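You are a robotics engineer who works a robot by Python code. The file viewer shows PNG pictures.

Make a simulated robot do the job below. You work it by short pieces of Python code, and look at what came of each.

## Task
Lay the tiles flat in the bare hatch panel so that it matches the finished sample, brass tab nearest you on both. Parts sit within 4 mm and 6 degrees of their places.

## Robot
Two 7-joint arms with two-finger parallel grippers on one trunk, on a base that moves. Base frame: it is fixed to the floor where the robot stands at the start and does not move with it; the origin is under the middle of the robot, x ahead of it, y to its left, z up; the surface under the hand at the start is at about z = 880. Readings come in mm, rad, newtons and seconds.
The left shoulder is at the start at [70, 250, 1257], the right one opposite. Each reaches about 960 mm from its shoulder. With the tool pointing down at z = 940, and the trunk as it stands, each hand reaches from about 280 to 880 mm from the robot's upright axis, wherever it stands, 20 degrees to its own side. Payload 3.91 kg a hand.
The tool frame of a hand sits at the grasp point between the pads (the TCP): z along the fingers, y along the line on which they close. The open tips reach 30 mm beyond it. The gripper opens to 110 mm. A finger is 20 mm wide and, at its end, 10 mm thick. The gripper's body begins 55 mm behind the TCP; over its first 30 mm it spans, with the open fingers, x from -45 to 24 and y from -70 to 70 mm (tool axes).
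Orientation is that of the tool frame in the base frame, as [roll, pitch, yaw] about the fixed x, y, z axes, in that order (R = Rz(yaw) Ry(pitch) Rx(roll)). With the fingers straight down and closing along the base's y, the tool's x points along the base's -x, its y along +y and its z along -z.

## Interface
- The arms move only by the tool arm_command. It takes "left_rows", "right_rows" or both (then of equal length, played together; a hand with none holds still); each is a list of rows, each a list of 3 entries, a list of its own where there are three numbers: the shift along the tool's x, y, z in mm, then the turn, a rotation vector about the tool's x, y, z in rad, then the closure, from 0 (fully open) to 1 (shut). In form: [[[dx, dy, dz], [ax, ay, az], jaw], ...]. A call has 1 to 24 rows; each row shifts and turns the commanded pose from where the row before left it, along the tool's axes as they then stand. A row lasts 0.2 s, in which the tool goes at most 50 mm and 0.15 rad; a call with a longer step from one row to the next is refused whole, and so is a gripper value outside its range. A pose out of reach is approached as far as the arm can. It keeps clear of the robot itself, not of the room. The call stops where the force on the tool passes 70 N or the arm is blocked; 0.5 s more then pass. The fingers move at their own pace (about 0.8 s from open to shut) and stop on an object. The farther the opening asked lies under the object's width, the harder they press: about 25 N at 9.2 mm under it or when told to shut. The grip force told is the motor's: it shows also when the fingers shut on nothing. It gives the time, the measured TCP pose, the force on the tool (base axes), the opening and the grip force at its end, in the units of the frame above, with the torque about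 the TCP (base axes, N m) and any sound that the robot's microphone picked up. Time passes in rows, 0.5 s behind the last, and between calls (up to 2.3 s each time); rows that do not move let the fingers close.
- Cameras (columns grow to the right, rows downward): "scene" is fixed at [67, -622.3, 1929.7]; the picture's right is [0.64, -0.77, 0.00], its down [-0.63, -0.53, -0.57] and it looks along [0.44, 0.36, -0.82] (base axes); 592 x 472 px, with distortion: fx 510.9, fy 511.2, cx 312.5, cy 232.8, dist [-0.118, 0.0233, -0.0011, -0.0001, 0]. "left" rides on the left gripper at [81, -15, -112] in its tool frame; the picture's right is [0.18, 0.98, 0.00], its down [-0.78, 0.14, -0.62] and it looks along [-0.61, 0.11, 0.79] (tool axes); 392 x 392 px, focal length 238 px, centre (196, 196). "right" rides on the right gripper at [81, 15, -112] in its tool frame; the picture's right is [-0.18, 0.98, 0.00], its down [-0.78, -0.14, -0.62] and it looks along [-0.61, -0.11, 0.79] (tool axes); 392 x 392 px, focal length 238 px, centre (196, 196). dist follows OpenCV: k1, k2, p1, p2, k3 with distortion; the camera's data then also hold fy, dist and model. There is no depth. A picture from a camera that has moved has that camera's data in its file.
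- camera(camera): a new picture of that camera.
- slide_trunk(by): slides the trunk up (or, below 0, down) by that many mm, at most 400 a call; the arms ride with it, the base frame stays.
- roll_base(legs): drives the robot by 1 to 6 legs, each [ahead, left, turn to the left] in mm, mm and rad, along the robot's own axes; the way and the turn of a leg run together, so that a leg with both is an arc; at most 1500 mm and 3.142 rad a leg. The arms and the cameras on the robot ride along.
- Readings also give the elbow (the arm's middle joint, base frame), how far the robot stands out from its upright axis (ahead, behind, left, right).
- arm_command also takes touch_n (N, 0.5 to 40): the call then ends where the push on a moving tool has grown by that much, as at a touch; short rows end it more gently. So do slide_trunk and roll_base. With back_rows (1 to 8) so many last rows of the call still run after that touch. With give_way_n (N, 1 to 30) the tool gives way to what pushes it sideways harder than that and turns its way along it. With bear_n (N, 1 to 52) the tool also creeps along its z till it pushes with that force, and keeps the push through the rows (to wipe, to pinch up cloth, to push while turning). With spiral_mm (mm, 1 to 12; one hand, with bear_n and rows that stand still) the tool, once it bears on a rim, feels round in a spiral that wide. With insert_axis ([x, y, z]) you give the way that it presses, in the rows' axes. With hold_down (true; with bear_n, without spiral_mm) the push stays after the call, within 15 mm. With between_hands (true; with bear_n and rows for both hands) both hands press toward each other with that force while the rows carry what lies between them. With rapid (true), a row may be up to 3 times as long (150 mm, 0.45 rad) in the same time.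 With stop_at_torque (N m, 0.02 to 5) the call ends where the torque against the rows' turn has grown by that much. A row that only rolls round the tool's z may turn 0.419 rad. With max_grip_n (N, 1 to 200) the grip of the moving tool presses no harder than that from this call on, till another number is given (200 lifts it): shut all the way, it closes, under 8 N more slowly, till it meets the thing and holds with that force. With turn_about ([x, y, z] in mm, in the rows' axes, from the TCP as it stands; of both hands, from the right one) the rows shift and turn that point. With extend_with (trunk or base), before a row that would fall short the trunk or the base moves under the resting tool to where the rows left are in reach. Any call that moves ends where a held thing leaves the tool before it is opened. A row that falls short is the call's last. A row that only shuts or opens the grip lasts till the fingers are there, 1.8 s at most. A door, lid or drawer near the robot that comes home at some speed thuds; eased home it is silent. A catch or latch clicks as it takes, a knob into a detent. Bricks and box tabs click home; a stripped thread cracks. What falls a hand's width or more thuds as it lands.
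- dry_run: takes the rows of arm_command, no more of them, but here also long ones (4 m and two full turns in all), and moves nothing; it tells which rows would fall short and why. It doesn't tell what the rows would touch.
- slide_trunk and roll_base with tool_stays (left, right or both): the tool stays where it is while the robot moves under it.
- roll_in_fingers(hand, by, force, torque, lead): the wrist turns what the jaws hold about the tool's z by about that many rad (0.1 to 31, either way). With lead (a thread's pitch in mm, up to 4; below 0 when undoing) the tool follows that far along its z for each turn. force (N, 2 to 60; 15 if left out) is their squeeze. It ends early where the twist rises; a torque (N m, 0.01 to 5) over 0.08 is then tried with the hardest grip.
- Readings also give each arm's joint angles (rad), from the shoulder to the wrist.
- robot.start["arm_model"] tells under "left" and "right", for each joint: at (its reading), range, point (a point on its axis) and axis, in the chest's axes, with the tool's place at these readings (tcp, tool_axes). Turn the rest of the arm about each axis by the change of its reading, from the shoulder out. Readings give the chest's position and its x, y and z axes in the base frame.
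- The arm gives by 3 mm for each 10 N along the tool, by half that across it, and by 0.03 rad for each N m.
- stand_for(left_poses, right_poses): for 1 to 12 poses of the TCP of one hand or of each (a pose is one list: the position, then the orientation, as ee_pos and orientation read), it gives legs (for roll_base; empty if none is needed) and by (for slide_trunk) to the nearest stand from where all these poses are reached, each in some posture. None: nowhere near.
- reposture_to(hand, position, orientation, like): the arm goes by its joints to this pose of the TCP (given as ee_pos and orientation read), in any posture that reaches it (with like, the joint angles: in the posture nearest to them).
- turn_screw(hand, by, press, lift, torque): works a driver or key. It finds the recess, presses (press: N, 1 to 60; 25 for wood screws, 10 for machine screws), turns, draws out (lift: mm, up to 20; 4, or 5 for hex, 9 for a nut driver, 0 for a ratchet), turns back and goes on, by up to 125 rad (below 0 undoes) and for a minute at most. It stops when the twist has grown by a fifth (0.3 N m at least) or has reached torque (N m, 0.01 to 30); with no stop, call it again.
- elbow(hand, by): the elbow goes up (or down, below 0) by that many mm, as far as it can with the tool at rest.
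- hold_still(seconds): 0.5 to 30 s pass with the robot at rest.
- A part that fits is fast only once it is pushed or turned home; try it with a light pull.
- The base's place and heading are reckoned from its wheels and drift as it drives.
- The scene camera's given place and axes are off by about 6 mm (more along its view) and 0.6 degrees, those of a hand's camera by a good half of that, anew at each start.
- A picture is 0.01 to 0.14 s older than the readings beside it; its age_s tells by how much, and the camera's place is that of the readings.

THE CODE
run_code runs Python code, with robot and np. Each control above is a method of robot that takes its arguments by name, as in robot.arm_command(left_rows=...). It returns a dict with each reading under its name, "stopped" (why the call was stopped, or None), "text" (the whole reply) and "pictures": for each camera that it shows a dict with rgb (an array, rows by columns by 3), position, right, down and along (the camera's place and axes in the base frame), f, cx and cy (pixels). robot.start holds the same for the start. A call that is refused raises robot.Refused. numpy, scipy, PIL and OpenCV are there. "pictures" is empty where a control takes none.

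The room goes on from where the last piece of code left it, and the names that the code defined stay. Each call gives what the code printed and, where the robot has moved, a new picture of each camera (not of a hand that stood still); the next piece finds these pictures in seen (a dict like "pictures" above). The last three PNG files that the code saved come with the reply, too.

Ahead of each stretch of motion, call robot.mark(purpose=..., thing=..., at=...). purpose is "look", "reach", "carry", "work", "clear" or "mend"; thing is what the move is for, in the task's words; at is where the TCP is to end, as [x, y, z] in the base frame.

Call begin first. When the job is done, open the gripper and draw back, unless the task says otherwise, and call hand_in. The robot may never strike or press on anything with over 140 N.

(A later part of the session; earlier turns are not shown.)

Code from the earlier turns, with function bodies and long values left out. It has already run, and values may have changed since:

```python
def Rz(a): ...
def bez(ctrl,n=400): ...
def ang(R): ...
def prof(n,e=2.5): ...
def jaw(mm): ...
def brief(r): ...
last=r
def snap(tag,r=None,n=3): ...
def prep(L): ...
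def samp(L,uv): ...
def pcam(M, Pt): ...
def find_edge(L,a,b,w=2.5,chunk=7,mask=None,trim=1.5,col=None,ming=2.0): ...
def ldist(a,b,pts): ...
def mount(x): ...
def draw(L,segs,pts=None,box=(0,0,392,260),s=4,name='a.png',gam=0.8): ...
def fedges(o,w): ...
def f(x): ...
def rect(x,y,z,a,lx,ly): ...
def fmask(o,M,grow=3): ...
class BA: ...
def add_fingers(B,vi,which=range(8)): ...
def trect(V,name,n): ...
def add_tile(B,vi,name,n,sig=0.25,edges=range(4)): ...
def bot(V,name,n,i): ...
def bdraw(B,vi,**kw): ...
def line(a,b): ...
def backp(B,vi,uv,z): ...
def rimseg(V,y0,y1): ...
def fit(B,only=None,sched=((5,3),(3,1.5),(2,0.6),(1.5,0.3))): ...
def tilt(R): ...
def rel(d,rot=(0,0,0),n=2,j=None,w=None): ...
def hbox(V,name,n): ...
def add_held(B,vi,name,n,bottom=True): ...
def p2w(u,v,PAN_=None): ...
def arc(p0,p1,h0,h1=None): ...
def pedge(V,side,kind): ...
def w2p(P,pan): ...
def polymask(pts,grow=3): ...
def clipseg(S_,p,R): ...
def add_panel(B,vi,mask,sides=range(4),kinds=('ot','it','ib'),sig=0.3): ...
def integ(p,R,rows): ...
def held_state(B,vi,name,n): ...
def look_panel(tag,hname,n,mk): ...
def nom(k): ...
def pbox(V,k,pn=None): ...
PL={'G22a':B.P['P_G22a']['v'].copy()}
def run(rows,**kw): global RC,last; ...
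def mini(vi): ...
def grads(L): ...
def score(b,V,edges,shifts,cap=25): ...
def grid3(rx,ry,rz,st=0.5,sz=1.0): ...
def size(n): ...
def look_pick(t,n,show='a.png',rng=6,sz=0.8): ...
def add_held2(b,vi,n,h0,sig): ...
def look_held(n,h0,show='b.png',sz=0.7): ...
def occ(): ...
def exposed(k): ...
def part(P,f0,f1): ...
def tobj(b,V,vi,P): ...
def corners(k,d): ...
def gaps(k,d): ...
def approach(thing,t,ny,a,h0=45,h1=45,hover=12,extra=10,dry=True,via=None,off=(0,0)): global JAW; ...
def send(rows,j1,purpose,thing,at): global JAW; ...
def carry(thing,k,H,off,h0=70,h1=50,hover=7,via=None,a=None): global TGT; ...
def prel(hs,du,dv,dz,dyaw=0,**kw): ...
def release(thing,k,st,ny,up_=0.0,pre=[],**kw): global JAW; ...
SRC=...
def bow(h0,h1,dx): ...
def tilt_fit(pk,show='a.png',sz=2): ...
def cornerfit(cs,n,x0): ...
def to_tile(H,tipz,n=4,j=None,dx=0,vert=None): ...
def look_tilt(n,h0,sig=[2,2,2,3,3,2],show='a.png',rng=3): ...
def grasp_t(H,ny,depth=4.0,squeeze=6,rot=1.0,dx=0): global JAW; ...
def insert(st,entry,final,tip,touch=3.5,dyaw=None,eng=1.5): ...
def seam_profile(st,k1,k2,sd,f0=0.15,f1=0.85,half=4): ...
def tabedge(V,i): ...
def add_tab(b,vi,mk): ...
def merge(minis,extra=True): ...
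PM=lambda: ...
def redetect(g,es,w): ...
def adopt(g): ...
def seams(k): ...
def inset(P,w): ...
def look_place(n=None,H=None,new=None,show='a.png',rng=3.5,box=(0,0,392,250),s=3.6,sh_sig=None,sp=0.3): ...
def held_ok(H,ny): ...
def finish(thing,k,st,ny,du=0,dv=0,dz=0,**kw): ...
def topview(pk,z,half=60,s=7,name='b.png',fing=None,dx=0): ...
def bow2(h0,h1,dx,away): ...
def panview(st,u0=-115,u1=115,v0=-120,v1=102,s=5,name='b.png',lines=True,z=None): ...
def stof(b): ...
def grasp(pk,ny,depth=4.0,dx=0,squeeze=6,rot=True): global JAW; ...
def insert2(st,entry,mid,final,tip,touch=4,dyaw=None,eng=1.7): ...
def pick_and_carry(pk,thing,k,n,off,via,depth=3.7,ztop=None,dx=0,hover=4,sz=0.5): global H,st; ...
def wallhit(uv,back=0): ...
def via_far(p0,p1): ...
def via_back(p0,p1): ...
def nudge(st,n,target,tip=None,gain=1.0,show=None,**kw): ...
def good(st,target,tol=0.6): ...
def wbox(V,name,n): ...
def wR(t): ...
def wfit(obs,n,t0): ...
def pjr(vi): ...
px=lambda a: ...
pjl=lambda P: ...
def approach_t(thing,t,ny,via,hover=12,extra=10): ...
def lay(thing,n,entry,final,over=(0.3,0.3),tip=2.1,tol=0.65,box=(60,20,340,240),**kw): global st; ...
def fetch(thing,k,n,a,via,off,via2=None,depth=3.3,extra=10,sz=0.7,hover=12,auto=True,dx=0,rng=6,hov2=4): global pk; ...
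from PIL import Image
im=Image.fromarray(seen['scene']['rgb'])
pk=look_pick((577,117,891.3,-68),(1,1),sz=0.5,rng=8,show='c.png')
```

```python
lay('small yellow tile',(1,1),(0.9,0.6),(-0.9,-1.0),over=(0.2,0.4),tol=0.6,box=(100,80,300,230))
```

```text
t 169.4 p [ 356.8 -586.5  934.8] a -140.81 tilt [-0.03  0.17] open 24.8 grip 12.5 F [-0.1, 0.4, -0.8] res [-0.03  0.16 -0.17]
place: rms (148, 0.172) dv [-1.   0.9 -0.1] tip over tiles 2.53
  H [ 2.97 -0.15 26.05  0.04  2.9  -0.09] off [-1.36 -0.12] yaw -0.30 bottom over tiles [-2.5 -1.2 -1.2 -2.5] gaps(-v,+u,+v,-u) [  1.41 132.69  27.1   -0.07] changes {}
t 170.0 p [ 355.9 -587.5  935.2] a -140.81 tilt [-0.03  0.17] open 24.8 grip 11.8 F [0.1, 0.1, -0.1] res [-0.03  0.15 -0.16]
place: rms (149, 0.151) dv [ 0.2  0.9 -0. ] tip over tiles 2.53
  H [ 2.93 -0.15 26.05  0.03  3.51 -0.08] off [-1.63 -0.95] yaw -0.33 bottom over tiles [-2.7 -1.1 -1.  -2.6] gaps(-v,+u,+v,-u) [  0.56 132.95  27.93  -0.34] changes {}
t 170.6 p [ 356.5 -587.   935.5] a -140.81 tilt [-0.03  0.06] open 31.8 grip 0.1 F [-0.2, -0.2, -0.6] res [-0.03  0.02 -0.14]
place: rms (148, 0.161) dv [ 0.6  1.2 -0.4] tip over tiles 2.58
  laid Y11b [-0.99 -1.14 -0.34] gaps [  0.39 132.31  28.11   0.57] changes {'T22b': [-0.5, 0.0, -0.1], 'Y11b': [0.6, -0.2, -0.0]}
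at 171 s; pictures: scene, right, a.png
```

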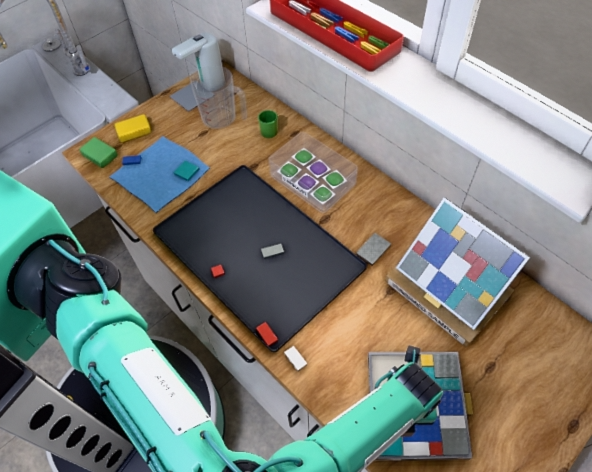

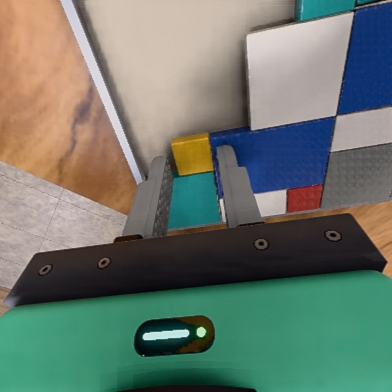

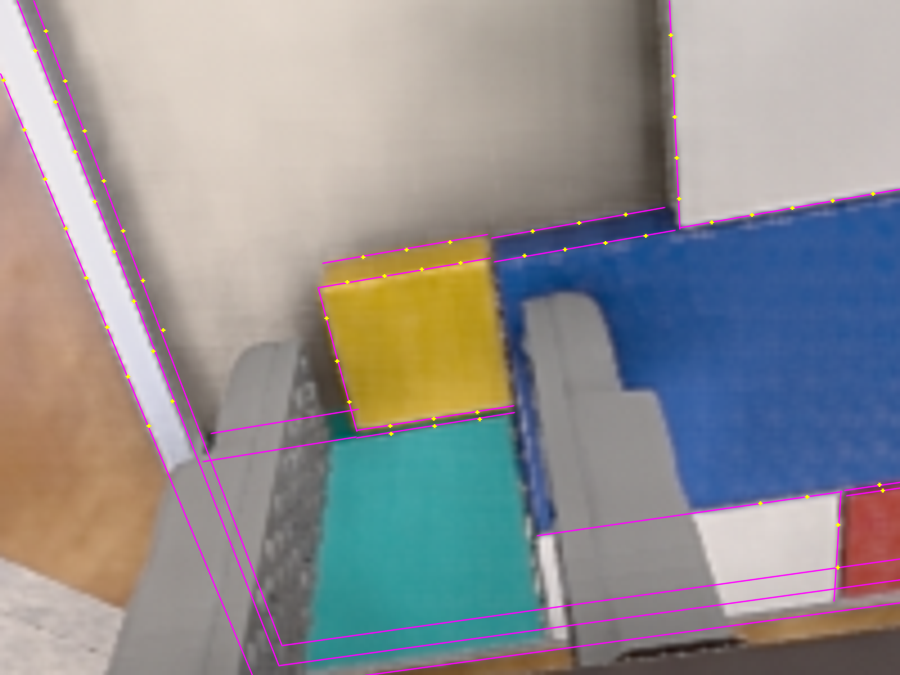

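```python
fetch('grey oblong tile','G12',(1,2),-121.7,bow(50,50,40),(0.6,1.6),depth=3.4,sz=0.5)
```

```text
13 rows
t 174.3 p [ 503.4 -119.1  933.5] a -121.73 tilt [-0.09 -0.11] open 60.3 grip 0.1 F [-0.4, -0.6, 0.1] res [-0.09 -0.11  0.03]
pick: tile [ 506.51 -118.88  891.27 -121.96] in tool [ 2.12  1.   42.51] dyaw -0.13 rms (37, 0.108) dv [-0.   0.   0.1]
t 175.8 p [ 505.8 -117.8  916.9] a -121.73 tilt [-0.09 -0.23] open 50.7 grip 12.4 F [-0.4, 0.5, 0.7] res [-0.08 -0.22 -0.11]
held [-0.36 -0.   26.11  0.    0.27  0.  ] +- [0.26 0.45] (30, 0.107)
13 rows
t 179.6 p [ 389.1 -574.9  940.9] a -140.47 tilt [ 0.03 -0.11] open 50.7 grip 12.4 F [0.4, 0.2, -1.0] res [ 0.03 -0.11 -0.05]
place: rms (196, 0.242) dv [0.3 1.5 0.4] tip over tiles 8.78
  H [-0.37  0.   26.08  0.06 -0.15 -0.11] off [1.99 1.09] yaw 0.10 bottom over tiles [4.4 4.3 4.3 4.4] gaps(-v,+u,+v,-u) [  3.09 103.36  25.93   3.44] changes {'T12a': [-0.2, -0.4, 0.1], 'T21': [0.0, 0.3, -0.0]}
at 180 s; pictures: scene, right, c.png, b.png, a.png
```

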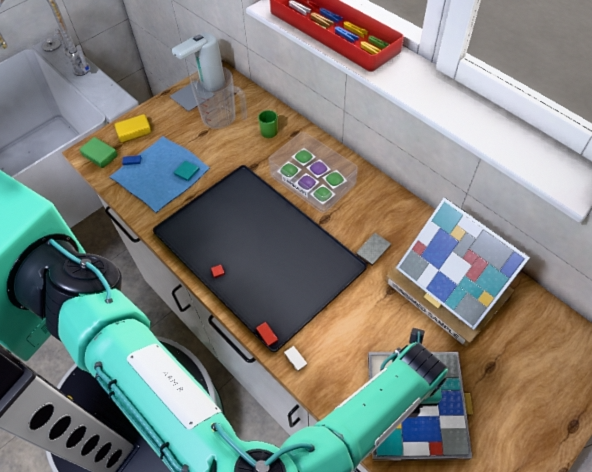

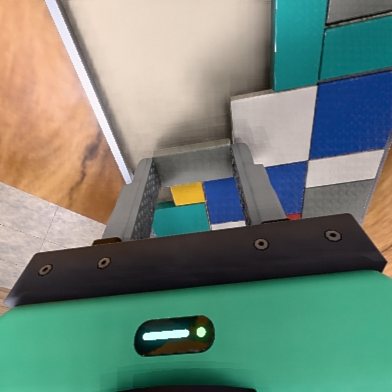

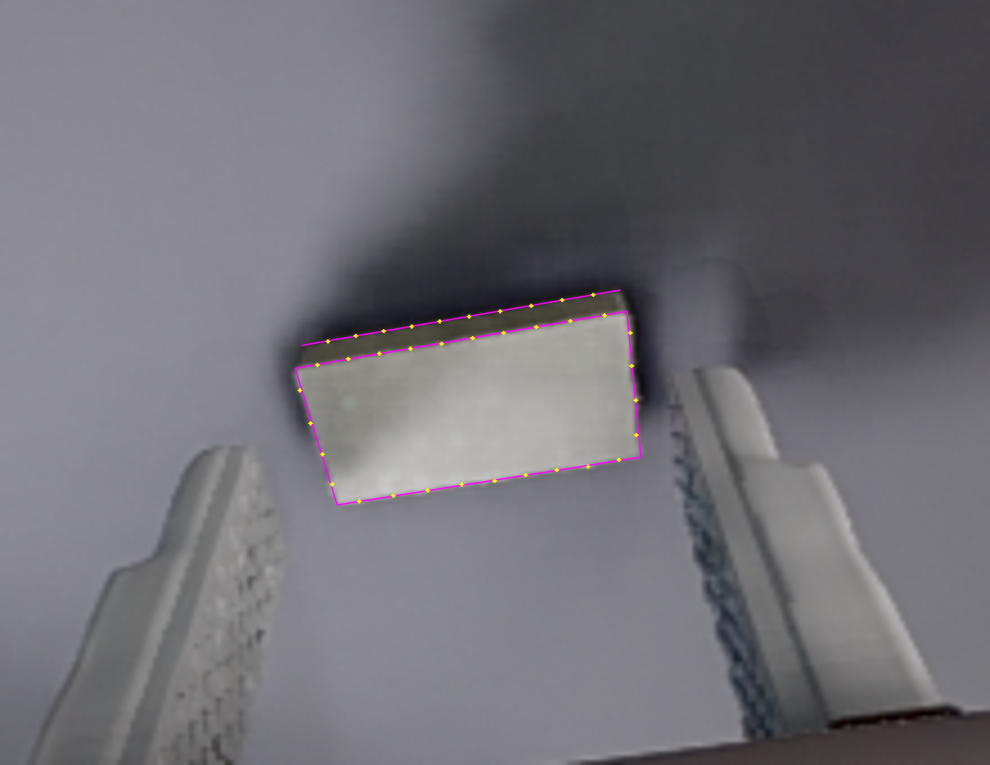

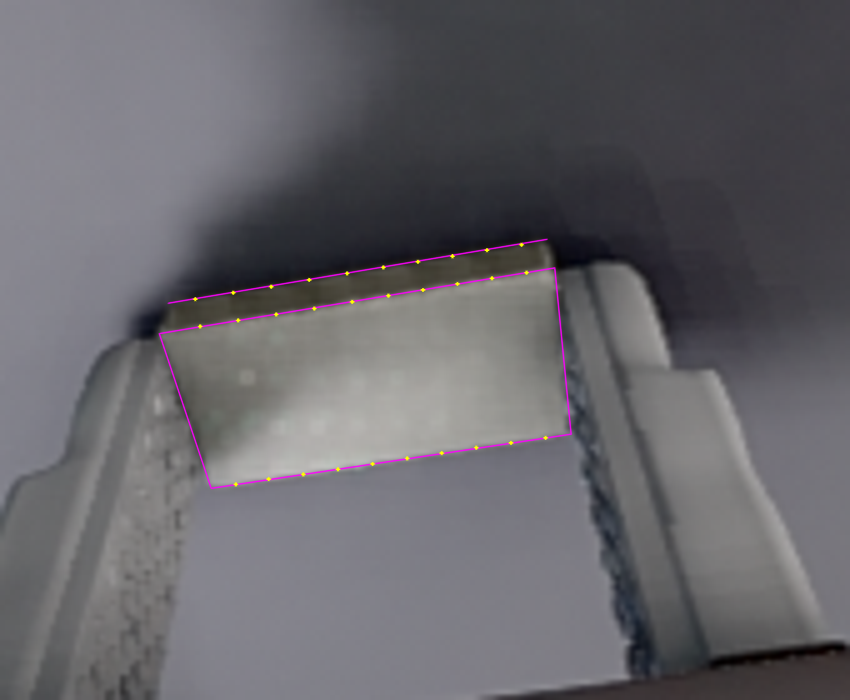

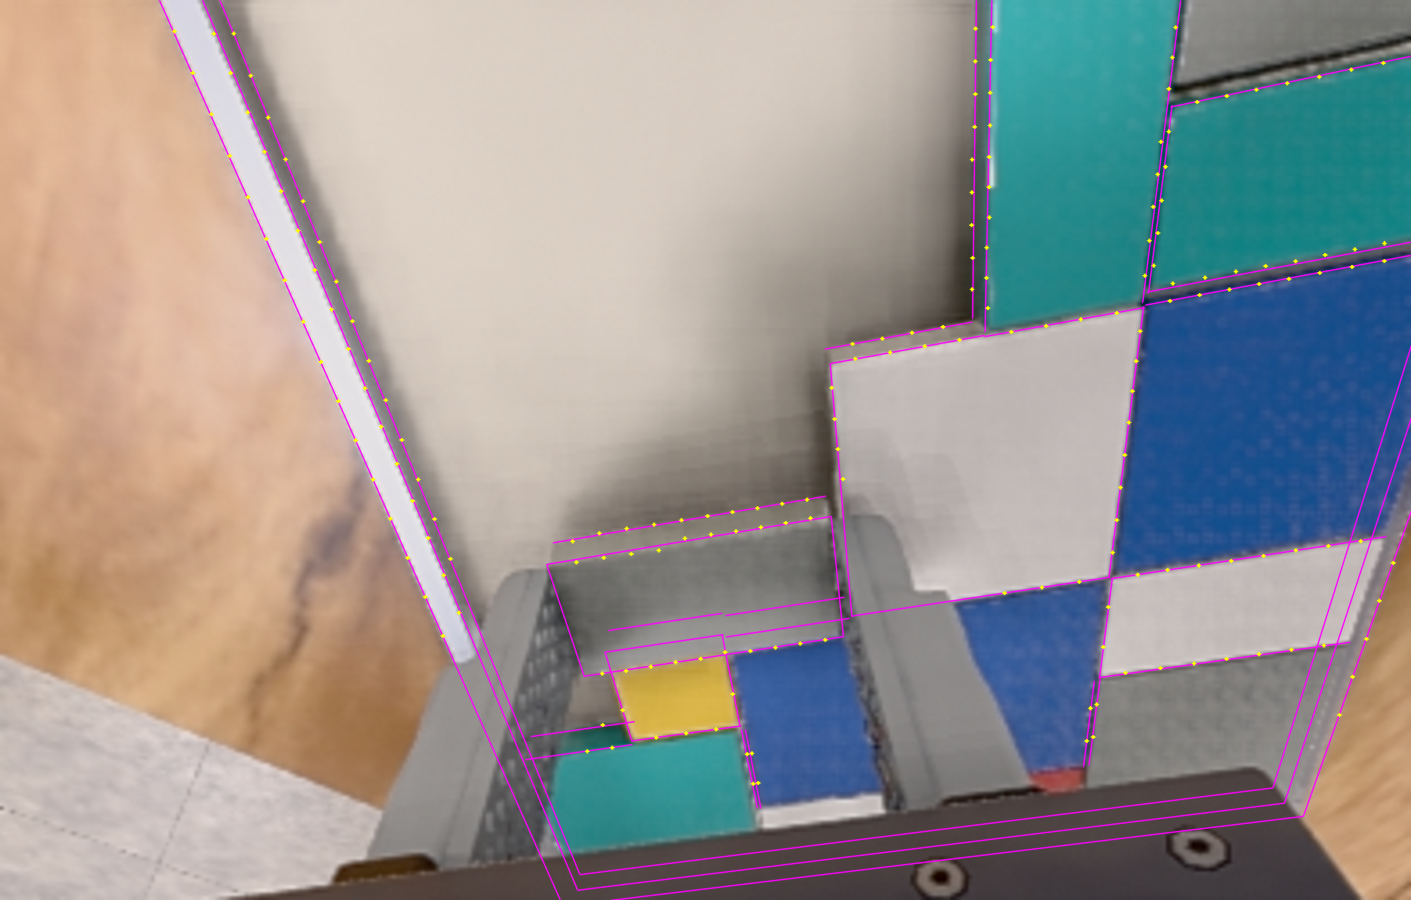

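```python
lay('grey oblong tile',(1,2),(0.8,0.2),(-1.4,-1.4),over=(0.1,0.3),tol=0.6,box=(100,80,300,230))
```

```text
t 180.9 p [ 389.2 -577.9  933.5] a -140.47 tilt [ 0.09 -0.11] open 50.7 grip 13.0 F [0.6, 0.9, -0.2] res [ 0.09 -0.11 -0.04]
place: rms (192, 0.167) dv [-0.1  0.2  0.5] tip over tiles 2.20
  H [-0.25  0.   26.07  0.03 -0.46 -0.04] off [-0.49 -2.17] yaw 0.03 bottom over tiles [-2.1 -2.3 -2.4 -2.1] gaps(-v,+u,+v,-u) [ -0.16 105.86  29.2    0.99] changes {}
t 181.7 p [ 389.  -579.   933.6] a -140.47 tilt [-0.09  0.  ] open 50.7 grip 12.8 F [0.0, -0.8, 1.3] res [-0.1   0.02 -0.04]
place: rms (186, 0.196) dv [-0.1  1.2  0.8] tip over tiles 1.66
  H [-0.22  0.   26.06 -0.02 -0.65  0.05] off [-1.21 -2.02] yaw -0.06 bottom over tiles [-2.7 -3.  -2.8 -2.5] gaps(-v,+u,+v,-u) [  0.01 106.58  29.05   0.33] changes {'T12a': [0.3, -0.1, 0.0]}
t 182.6 p [ 387.8 -578.8  933.9] a -140.47 tilt [ 0.09 -0.11] open 57.7 grip 0.0 F [0.4, -0.8, -0.3] res [ 0.09 -0.1  -0.04]
place: rms (176, 0.206) dv [0.2 0.5 0.5] tip over tiles 1.79
  laid G12 [-1.36 -1.52 -0.28] gaps [  0.45 106.62  28.5    0.35] changes {'T12a': [0.3, -0.1, 0.1], 'B23': [-0.2, -0.3, 0.2], 'G12': [-0.1, 0.5, -0.2]}
at 183 s; pictures: scene, right, a.png
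```

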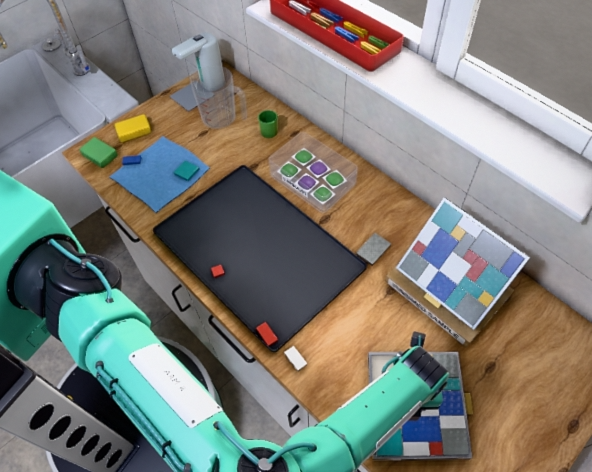

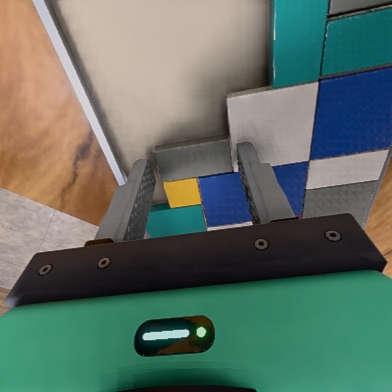

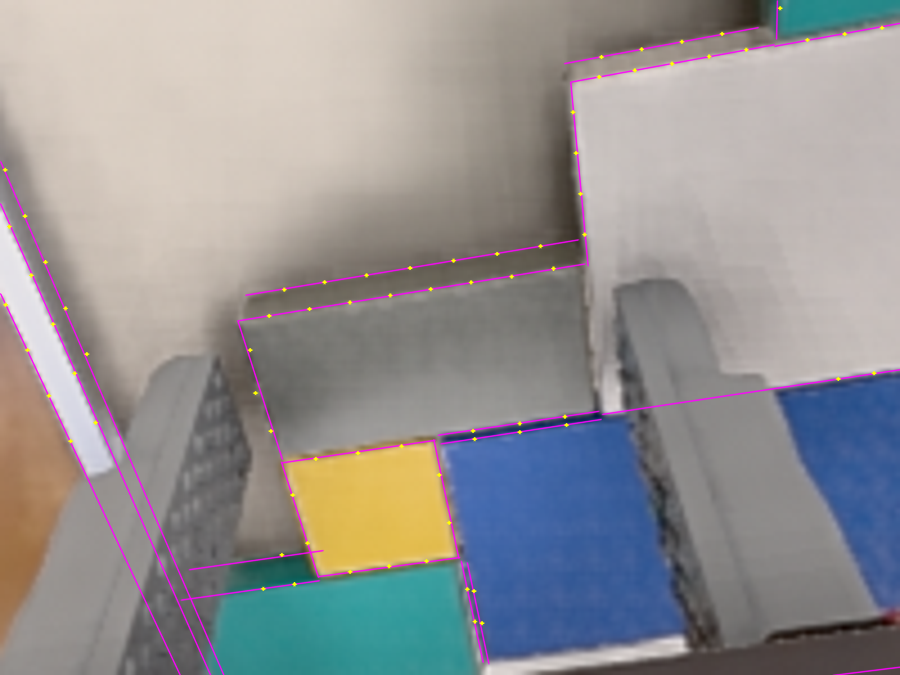

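```python
fetch('small red tile','R11b',(1,1),-116,bow(50,50,60),(0.5,1.6),depth=3.5,sz=0.5)
```

```text
14 rows
t 186.4 p [379.  -55.4 934.6] a -116.0 tilt [-0.09 -0.06] open 35.7 grip 0.0 F [0.4, 0.6, -0.2] res [-0.09 -0.06  0.  ]
pick: tile [ 380.5   -55.85  891.5  -117.16] in tool [ 0.7   1.04 42.14] dyaw -1.06 rms (21, 0.147) dv [-0.  -0.  -0.5]
t 188.1 p [379.4 -56.8 917.3] a -116.86 tilt [-0.21 -0.11] open 24.6 grip 12.5 F [1.0, -0.4, 1.3] res [-0.2  -0.11 -0.2 ]
held [ 0.64  0.   26.02  0.   -0.23 -0.  ] +- [0.2  0.33] (14, 0.059)
14 rows
t 192.0 p [ 413.3 -571.1  940.4] a -140.64 tilt [-0.03 -0.11] open 24.6 grip 12.6 F [0.4, 0.9, -0.1] res [-0.03 -0.11  0.13]
place: rms (190, 0.242) dv [1.6 0.8 1.1] tip over tiles 9.17
  H [ 0.42  0.   26.08  0.01  1.14 -0.01] off [-0.21  0.52] yaw -0.10 bottom over tiles [4.5 5.  5.  4.5] gaps(-v,+u,+v,-u) [ 2.58 79.58 52.51  1.76] changes {'T12a': [-0.3, -0.2, -0.0], 'G22b': [0.4, -0.1, 0.0]}
at 192 s; pictures: scene, right, c.png, b.png, a.png
```

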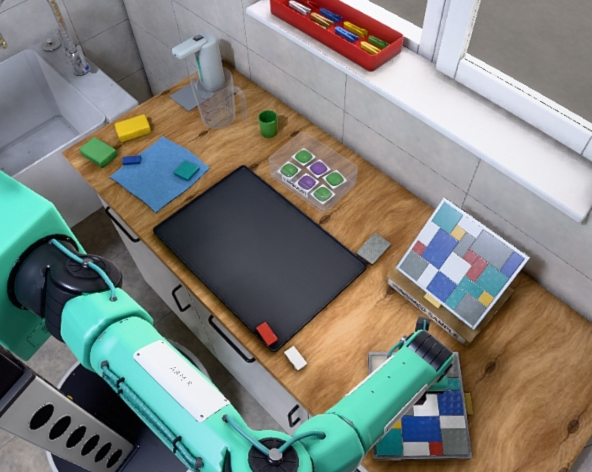

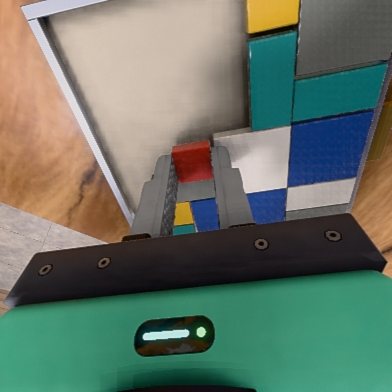

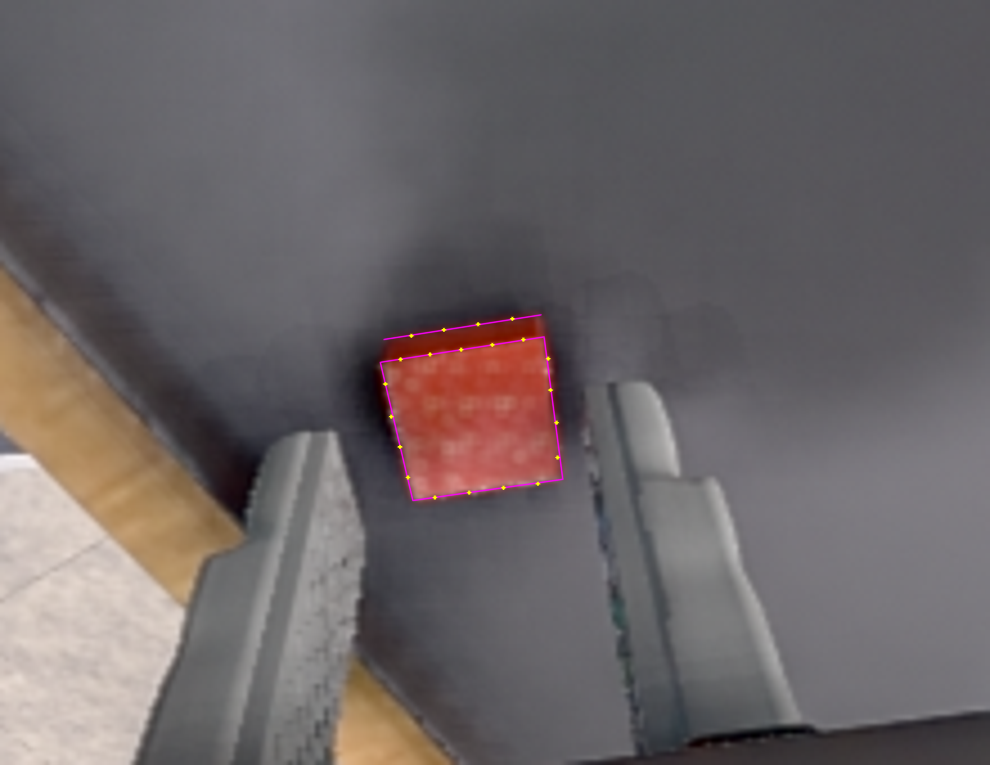

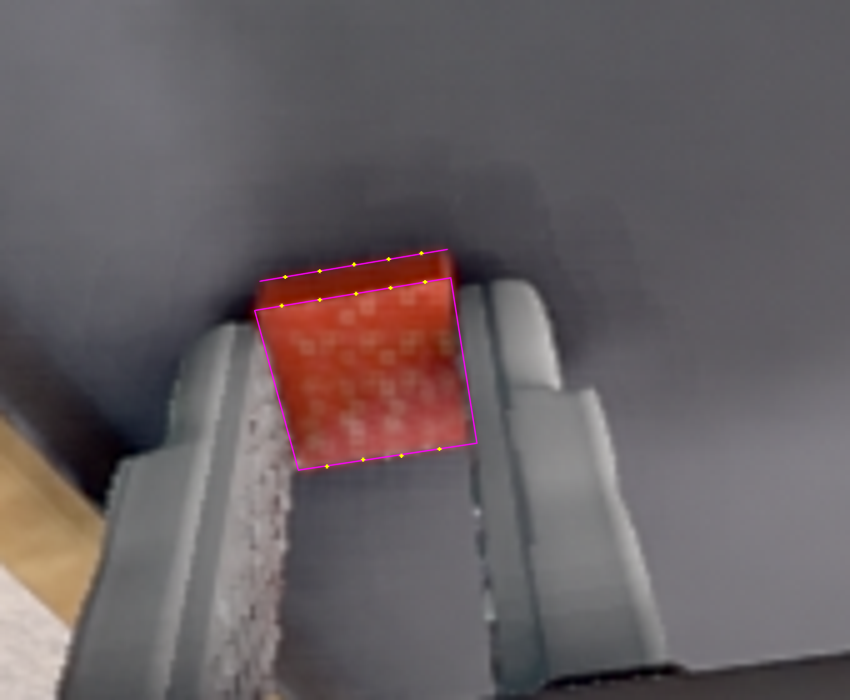

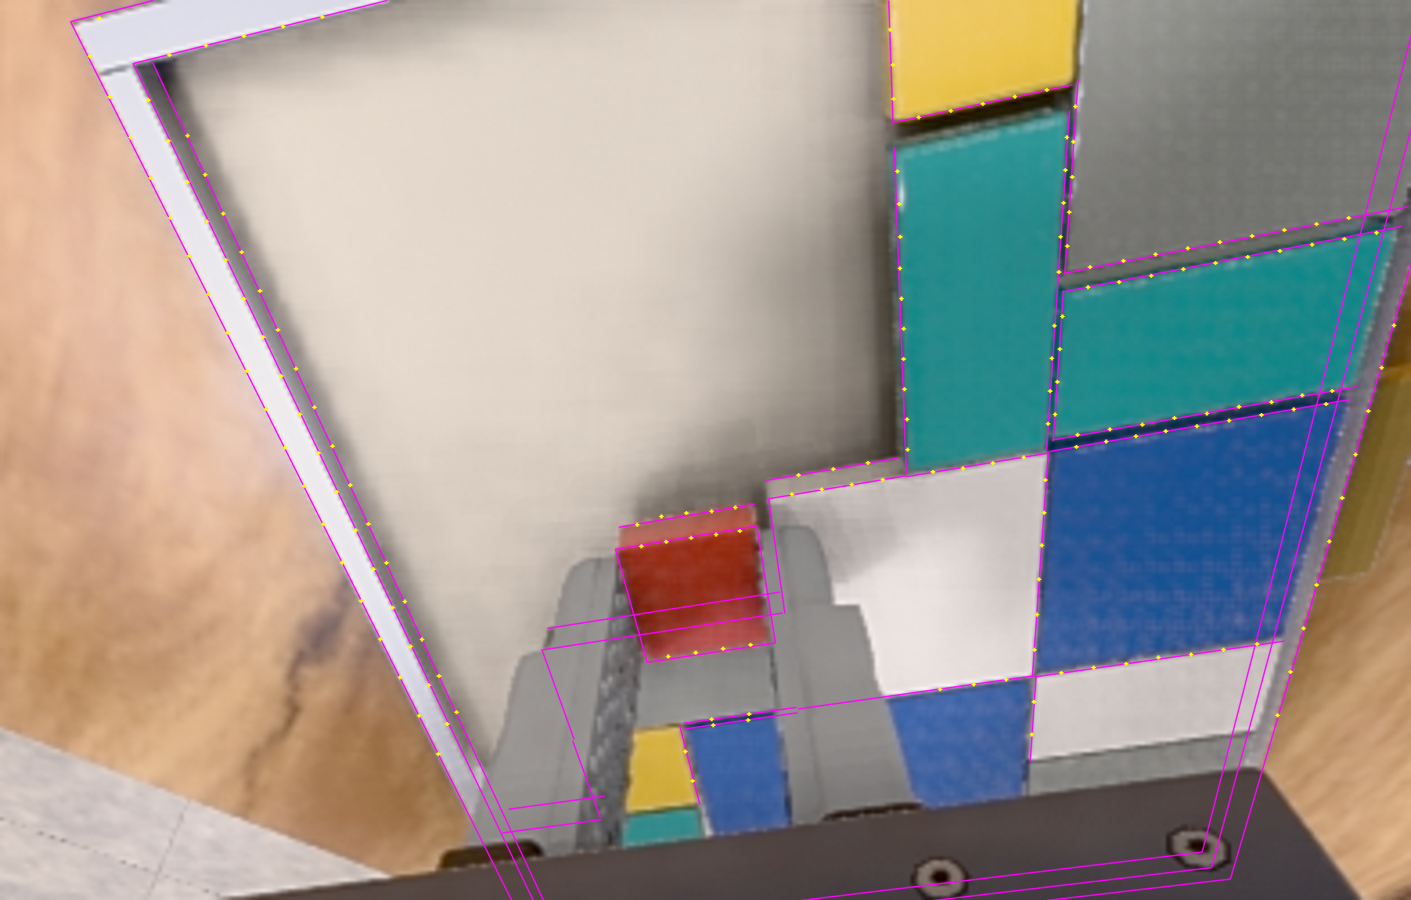

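```python
lay('small red tile',(1,1),(-0.2,0.3),(-1.6,-1.4),over=(0.2,0.2),tol=0.6,box=(100,80,300,230))
```

```text
t 193.3 p [ 416.4 -572.   932.6] a -140.64 tilt [-0.03 -0.11] open 24.6 grip 11.9 F [-0.8, -0.5, 0.1] res [-0.03 -0.11  0.12]
place: rms (195, 0.184) dv [0.4 0.7 1.1] tip over tiles 2.04
  H [ 0.3   0.   26.14 -0.    2.52  0.01] off [-0.4  -1.38] yaw -0.10 bottom over tiles [-3.  -1.9 -1.9 -3. ] gaps(-v,+u,+v,-u) [ 0.68 79.77 54.41  1.55] changes {}
t 194.0 p [ 414.  -573.8  934.7] a -140.64 tilt [-0.03 -0.11] open 24.6 grip 12.2 F [0.2, -0.9, -0.6] res [-0.03 -0.1   0.11]
place: rms (196, 0.183) dv [1.3 1.4 0.4] tip over tiles 2.01
  H [ 0.27  0.   26.19 -0.04  3.46  0.06] off [-1.93 -1.27] yaw -0.15 bottom over tiles [-3.3 -1.8 -1.7 -3.2] gaps(-v,+u,+v,-u) [ 0.79 81.29 54.29  0.04] changes {}
t 194.6 p [ 414.1 -572.7  934.8] a -140.64 tilt [ 0.09 -0.11] open 31.8 grip 0.0 F [-0.1, 0.1, -0.4] res [ 0.1  -0.09  0.1 ]
place: rms (196, 0.191) dv [1.5 1.1 0.5] tip over tiles 2.14
  laid R11b [-1.79 -0.85 -0.34] gaps [ 1.28 81.11 53.83  0.27] changes {'R11b': [0.1, 0.4, -0.2]}
at 195 s; pictures: scene, right, a.png
```

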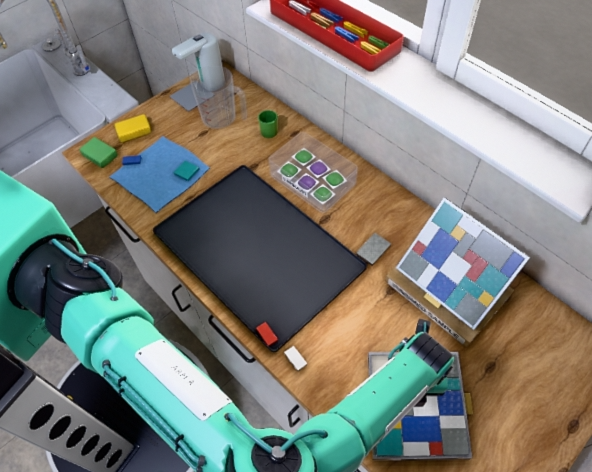

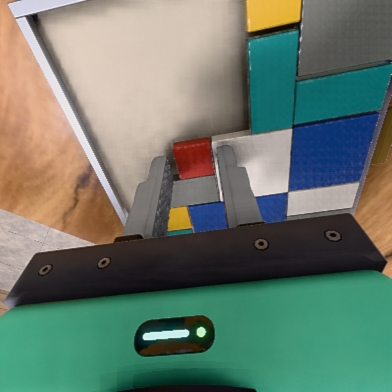

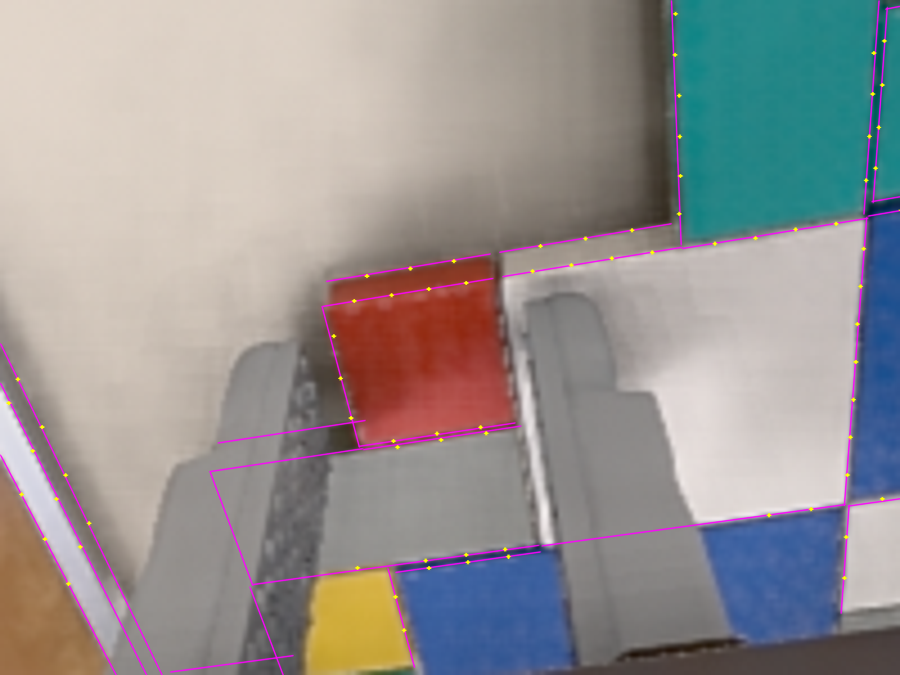

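```python
im=Image.fromarray(seen['scene']['rgb']); im.crop((230,305,320,380)).resize((1080,900),Image.BICUBIC).save('a.png')
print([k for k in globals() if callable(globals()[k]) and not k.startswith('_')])
```

```text
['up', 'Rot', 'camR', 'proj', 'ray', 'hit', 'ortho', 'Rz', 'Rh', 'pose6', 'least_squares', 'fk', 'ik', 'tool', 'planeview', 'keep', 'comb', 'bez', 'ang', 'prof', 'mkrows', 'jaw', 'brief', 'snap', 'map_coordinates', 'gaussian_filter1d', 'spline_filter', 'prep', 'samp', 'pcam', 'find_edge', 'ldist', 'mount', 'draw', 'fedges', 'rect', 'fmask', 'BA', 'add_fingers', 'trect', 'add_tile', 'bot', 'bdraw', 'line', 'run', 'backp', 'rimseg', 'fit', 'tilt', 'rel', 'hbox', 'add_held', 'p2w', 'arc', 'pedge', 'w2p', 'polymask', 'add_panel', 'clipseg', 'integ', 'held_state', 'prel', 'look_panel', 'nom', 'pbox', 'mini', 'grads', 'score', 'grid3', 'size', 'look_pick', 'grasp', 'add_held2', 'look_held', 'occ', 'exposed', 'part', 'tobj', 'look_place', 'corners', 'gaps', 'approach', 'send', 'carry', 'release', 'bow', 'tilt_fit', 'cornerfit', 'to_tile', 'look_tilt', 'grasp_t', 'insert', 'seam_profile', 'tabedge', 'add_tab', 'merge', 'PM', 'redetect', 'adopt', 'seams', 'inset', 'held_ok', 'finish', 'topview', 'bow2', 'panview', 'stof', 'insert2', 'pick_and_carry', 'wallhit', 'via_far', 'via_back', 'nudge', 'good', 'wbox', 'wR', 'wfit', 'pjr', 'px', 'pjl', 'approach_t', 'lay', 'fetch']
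at 195 s; pictures: a.png
```

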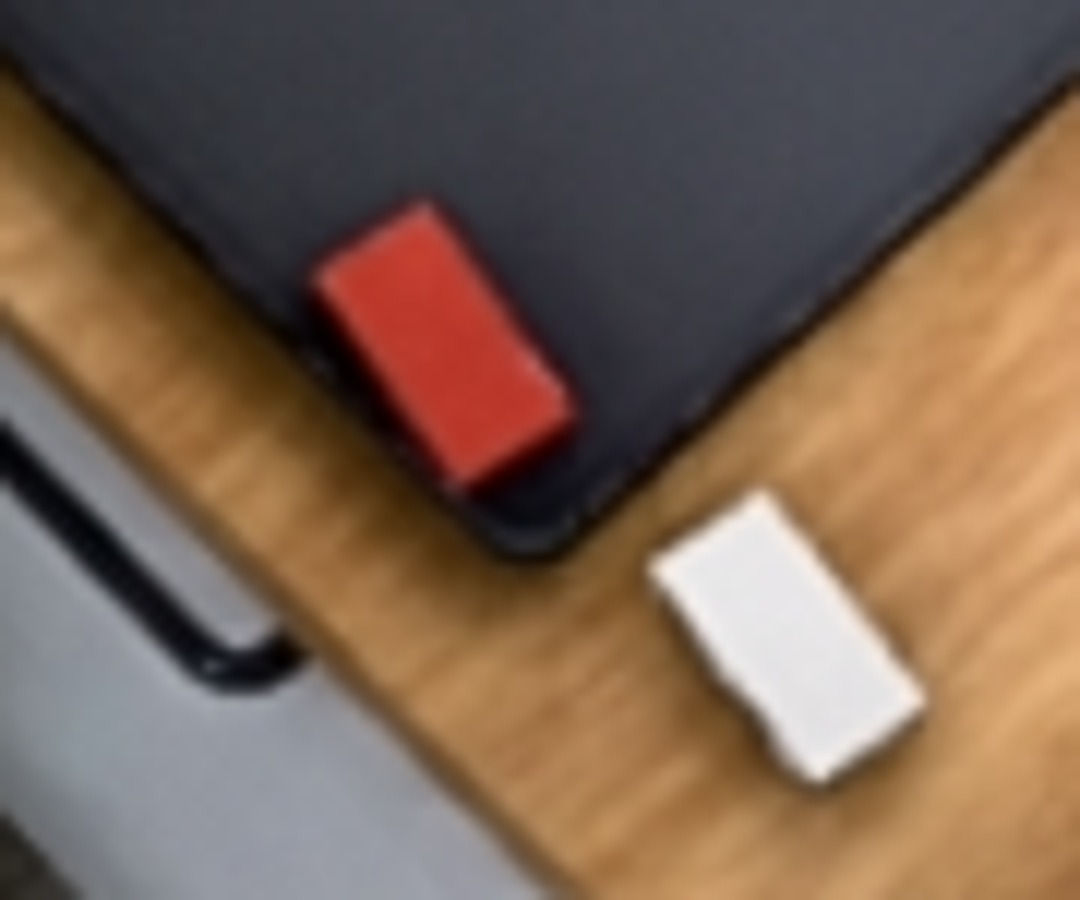

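```python
t=SRC['R12']
approach('red oblong tile',t,2,-194,via=bow(45,45,20),extra=7,hover=12,off=(2,0))
pk=look_pick((t[0],t[1],t[2],-194),(1,2),sz=0.5,rng=7,show='c.png')
topview(pk,890.7,half=55,s=8,fing=last['right_opening'],dx=2)
```

```text
10 rows
t 197.1 p [ 336.3 -255.7  932.7] a 166.19 tilt [-0.03 -0.17] open 58.4 grip 0.1 F [-0.4, 0.9, 1.0] res [-0.03 -0.17 -0.19]
pick: tile [ 336.64 -255.07  891.37 -194.55] in tool [ 0.2  -1.2  41.57] dyaw -0.78 rms (36, 0.171) dv [ 0.   0.  -0.2]
at 197 s; pictures: scene, right, c.png, b.png
```

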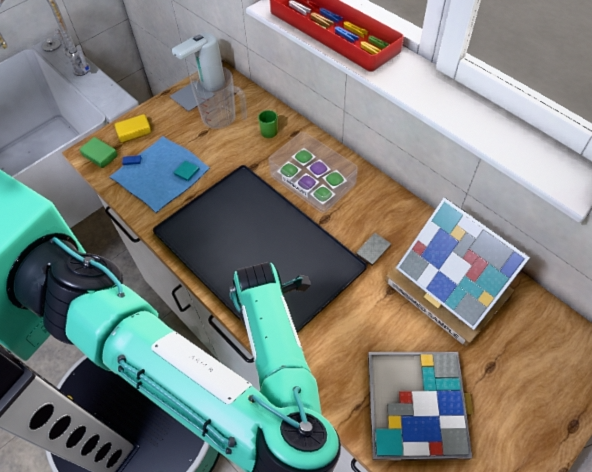

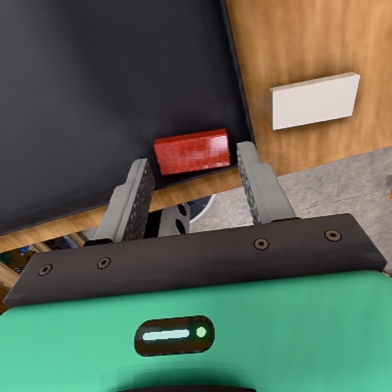

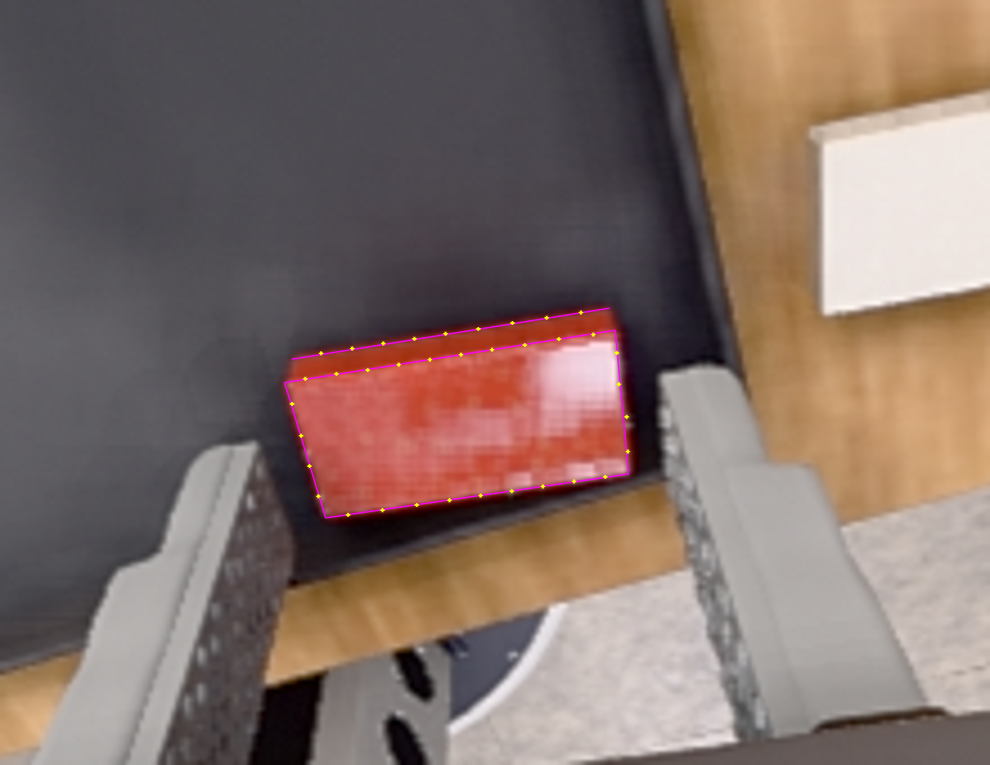

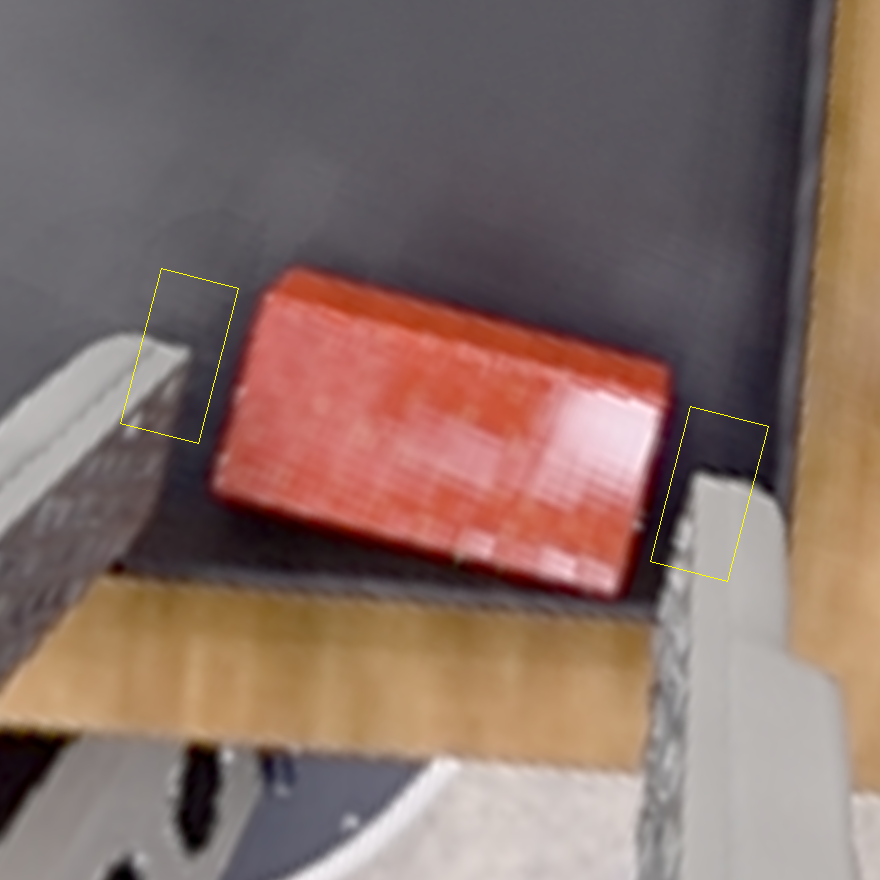

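```python
pk['rel']=pk['rel']+[0,-1.2,0]
pick_and_carry(pk,'red oblong tile','R12',(1,2),(0.4,1.6),bow2(45,45,20,(5,1)),depth=3.4,ztop=891.3,dx=1.5,hover=4,sz=0.5)
```

```text
t 198.5 p [ 340.4 -251.9  916.8] a 165.33 tilt [-0.15 -0.29] open 50.5 grip 12.8 F [-0.3, -0.1, -0.3] res [-0.15 -0.27 -0.09]
held [-2.08  0.   25.74  0.05 -0.21 -0.05] +- [0.27 0.45] (30, 0.13)
10 rows
t 201.2 p [ 445.5 -563.5  942.2] a -140.29 tilt [0.09 0.11] open 50.5 grip 12.6 F [-0.3, 0.2, -0.3] res [ 0.09  0.11 -0.22]
place: rms (169, 0.216) dv [ 0.4  0.9 -0.1] tip over tiles 9.15
  H [-2.16  0.   25.77  0.16  0.36 -0.22] off [-0.37 -0.62] yaw 0.35 bottom over tiles [5.  5.2 5.1 4.9] gaps(-v,+u,+v,-u) [ 1.03 53.6  53.59  1.72] changes {}
at 201 s; pictures: scene, right, b.png, a.png
```

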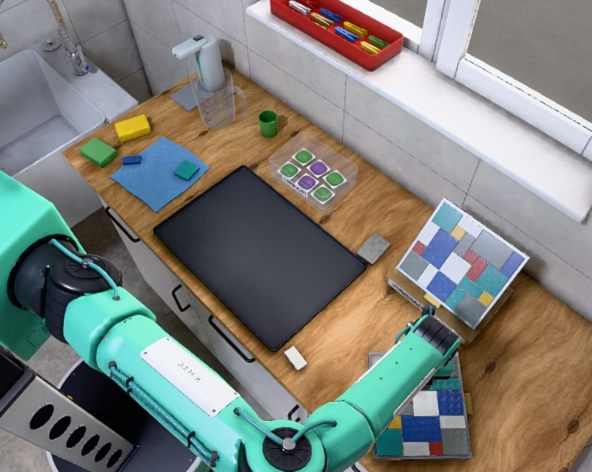

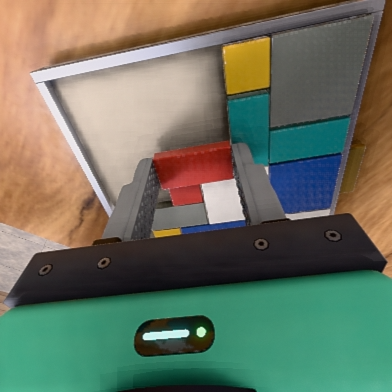

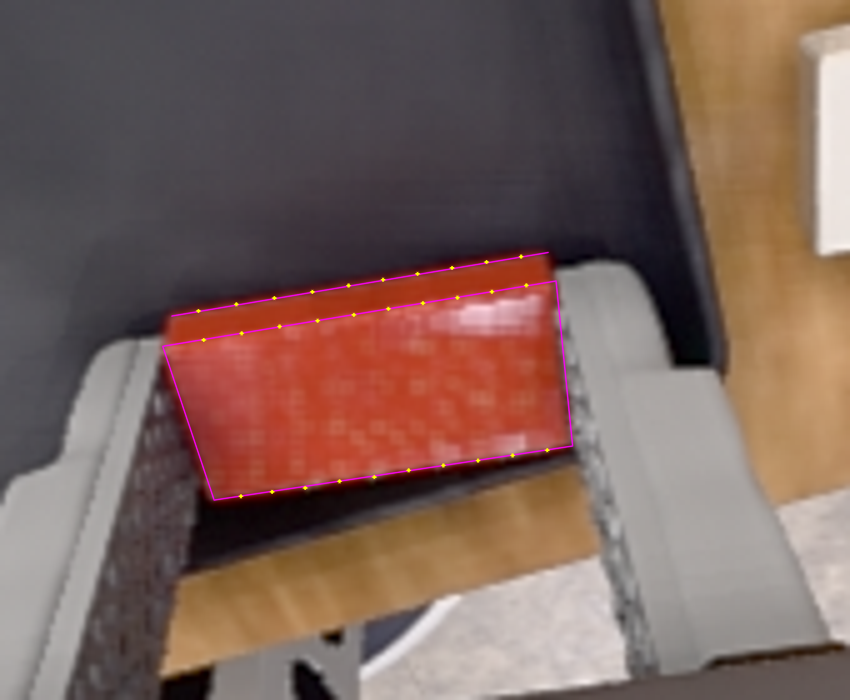

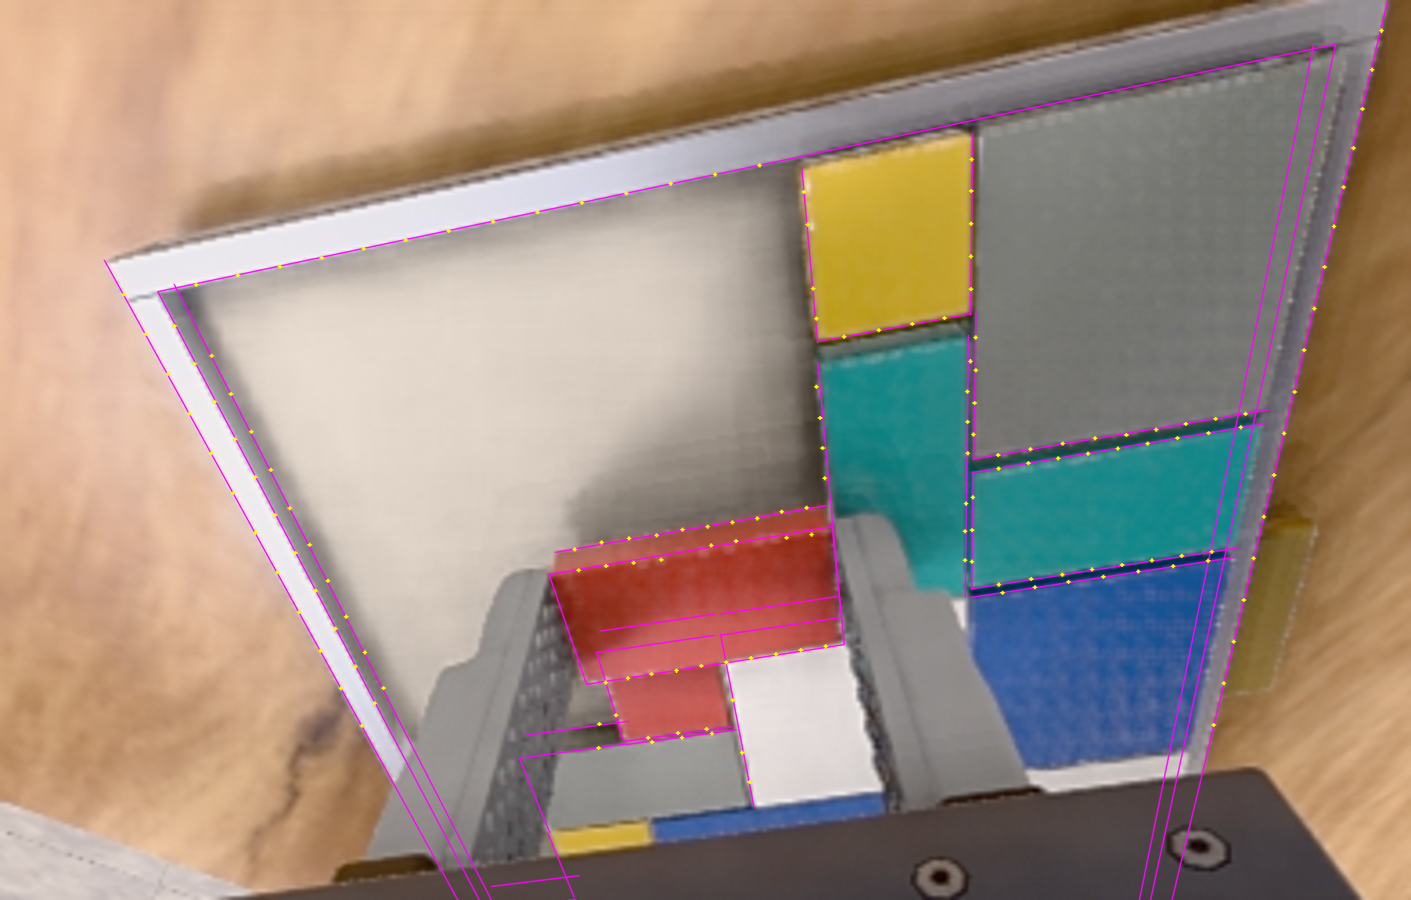

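```python
lay('red oblong tile',(1,2),(-0.5,0.0),(-1.8,-1.2),over=(0.8,0.3),tol=0.6,box=(100,80,300,230))
```

```text
t 202.6 p [ 446.2 -563.7  933.4] a -140.29 tilt [0.09 0.11] open 50.5 grip 12.5 F [-0.6, -0.3, 0.5] res [ 0.08  0.11 -0.2 ]
place: rms (174, 0.2) dv [0.3 0.5 0.7] tip over tiles 2.20
  H [-1.96 -0.   25.77  0.22  0.   -0.32] off [-1.61 -1.37] yaw 0.52 bottom over tiles [-1.8 -1.8 -2.  -2.1] gaps(-v,+u,+v,-u) [ 0.22 54.77 54.3   0.34] changes {}
t 203.2 p [ 444.  -565.1  934.2] a -140.29 tilt [ 0.21 -0.  ] open 57.8 grip 0.0 F [0.5, 0.3, -0.2] res [ 0.19 -0.02 -0.18]
place: rms (171, 0.172) dv [1.1 1.2 0.4] tip over tiles 2.23
  laid R12 [-2.05 -1.19  0.18] gaps [ 0.5  55.37 54.2   0.06] changes {'R12': [-0.4, 0.2, -0.3]}
at 203 s; pictures: scene, right, a.png
```

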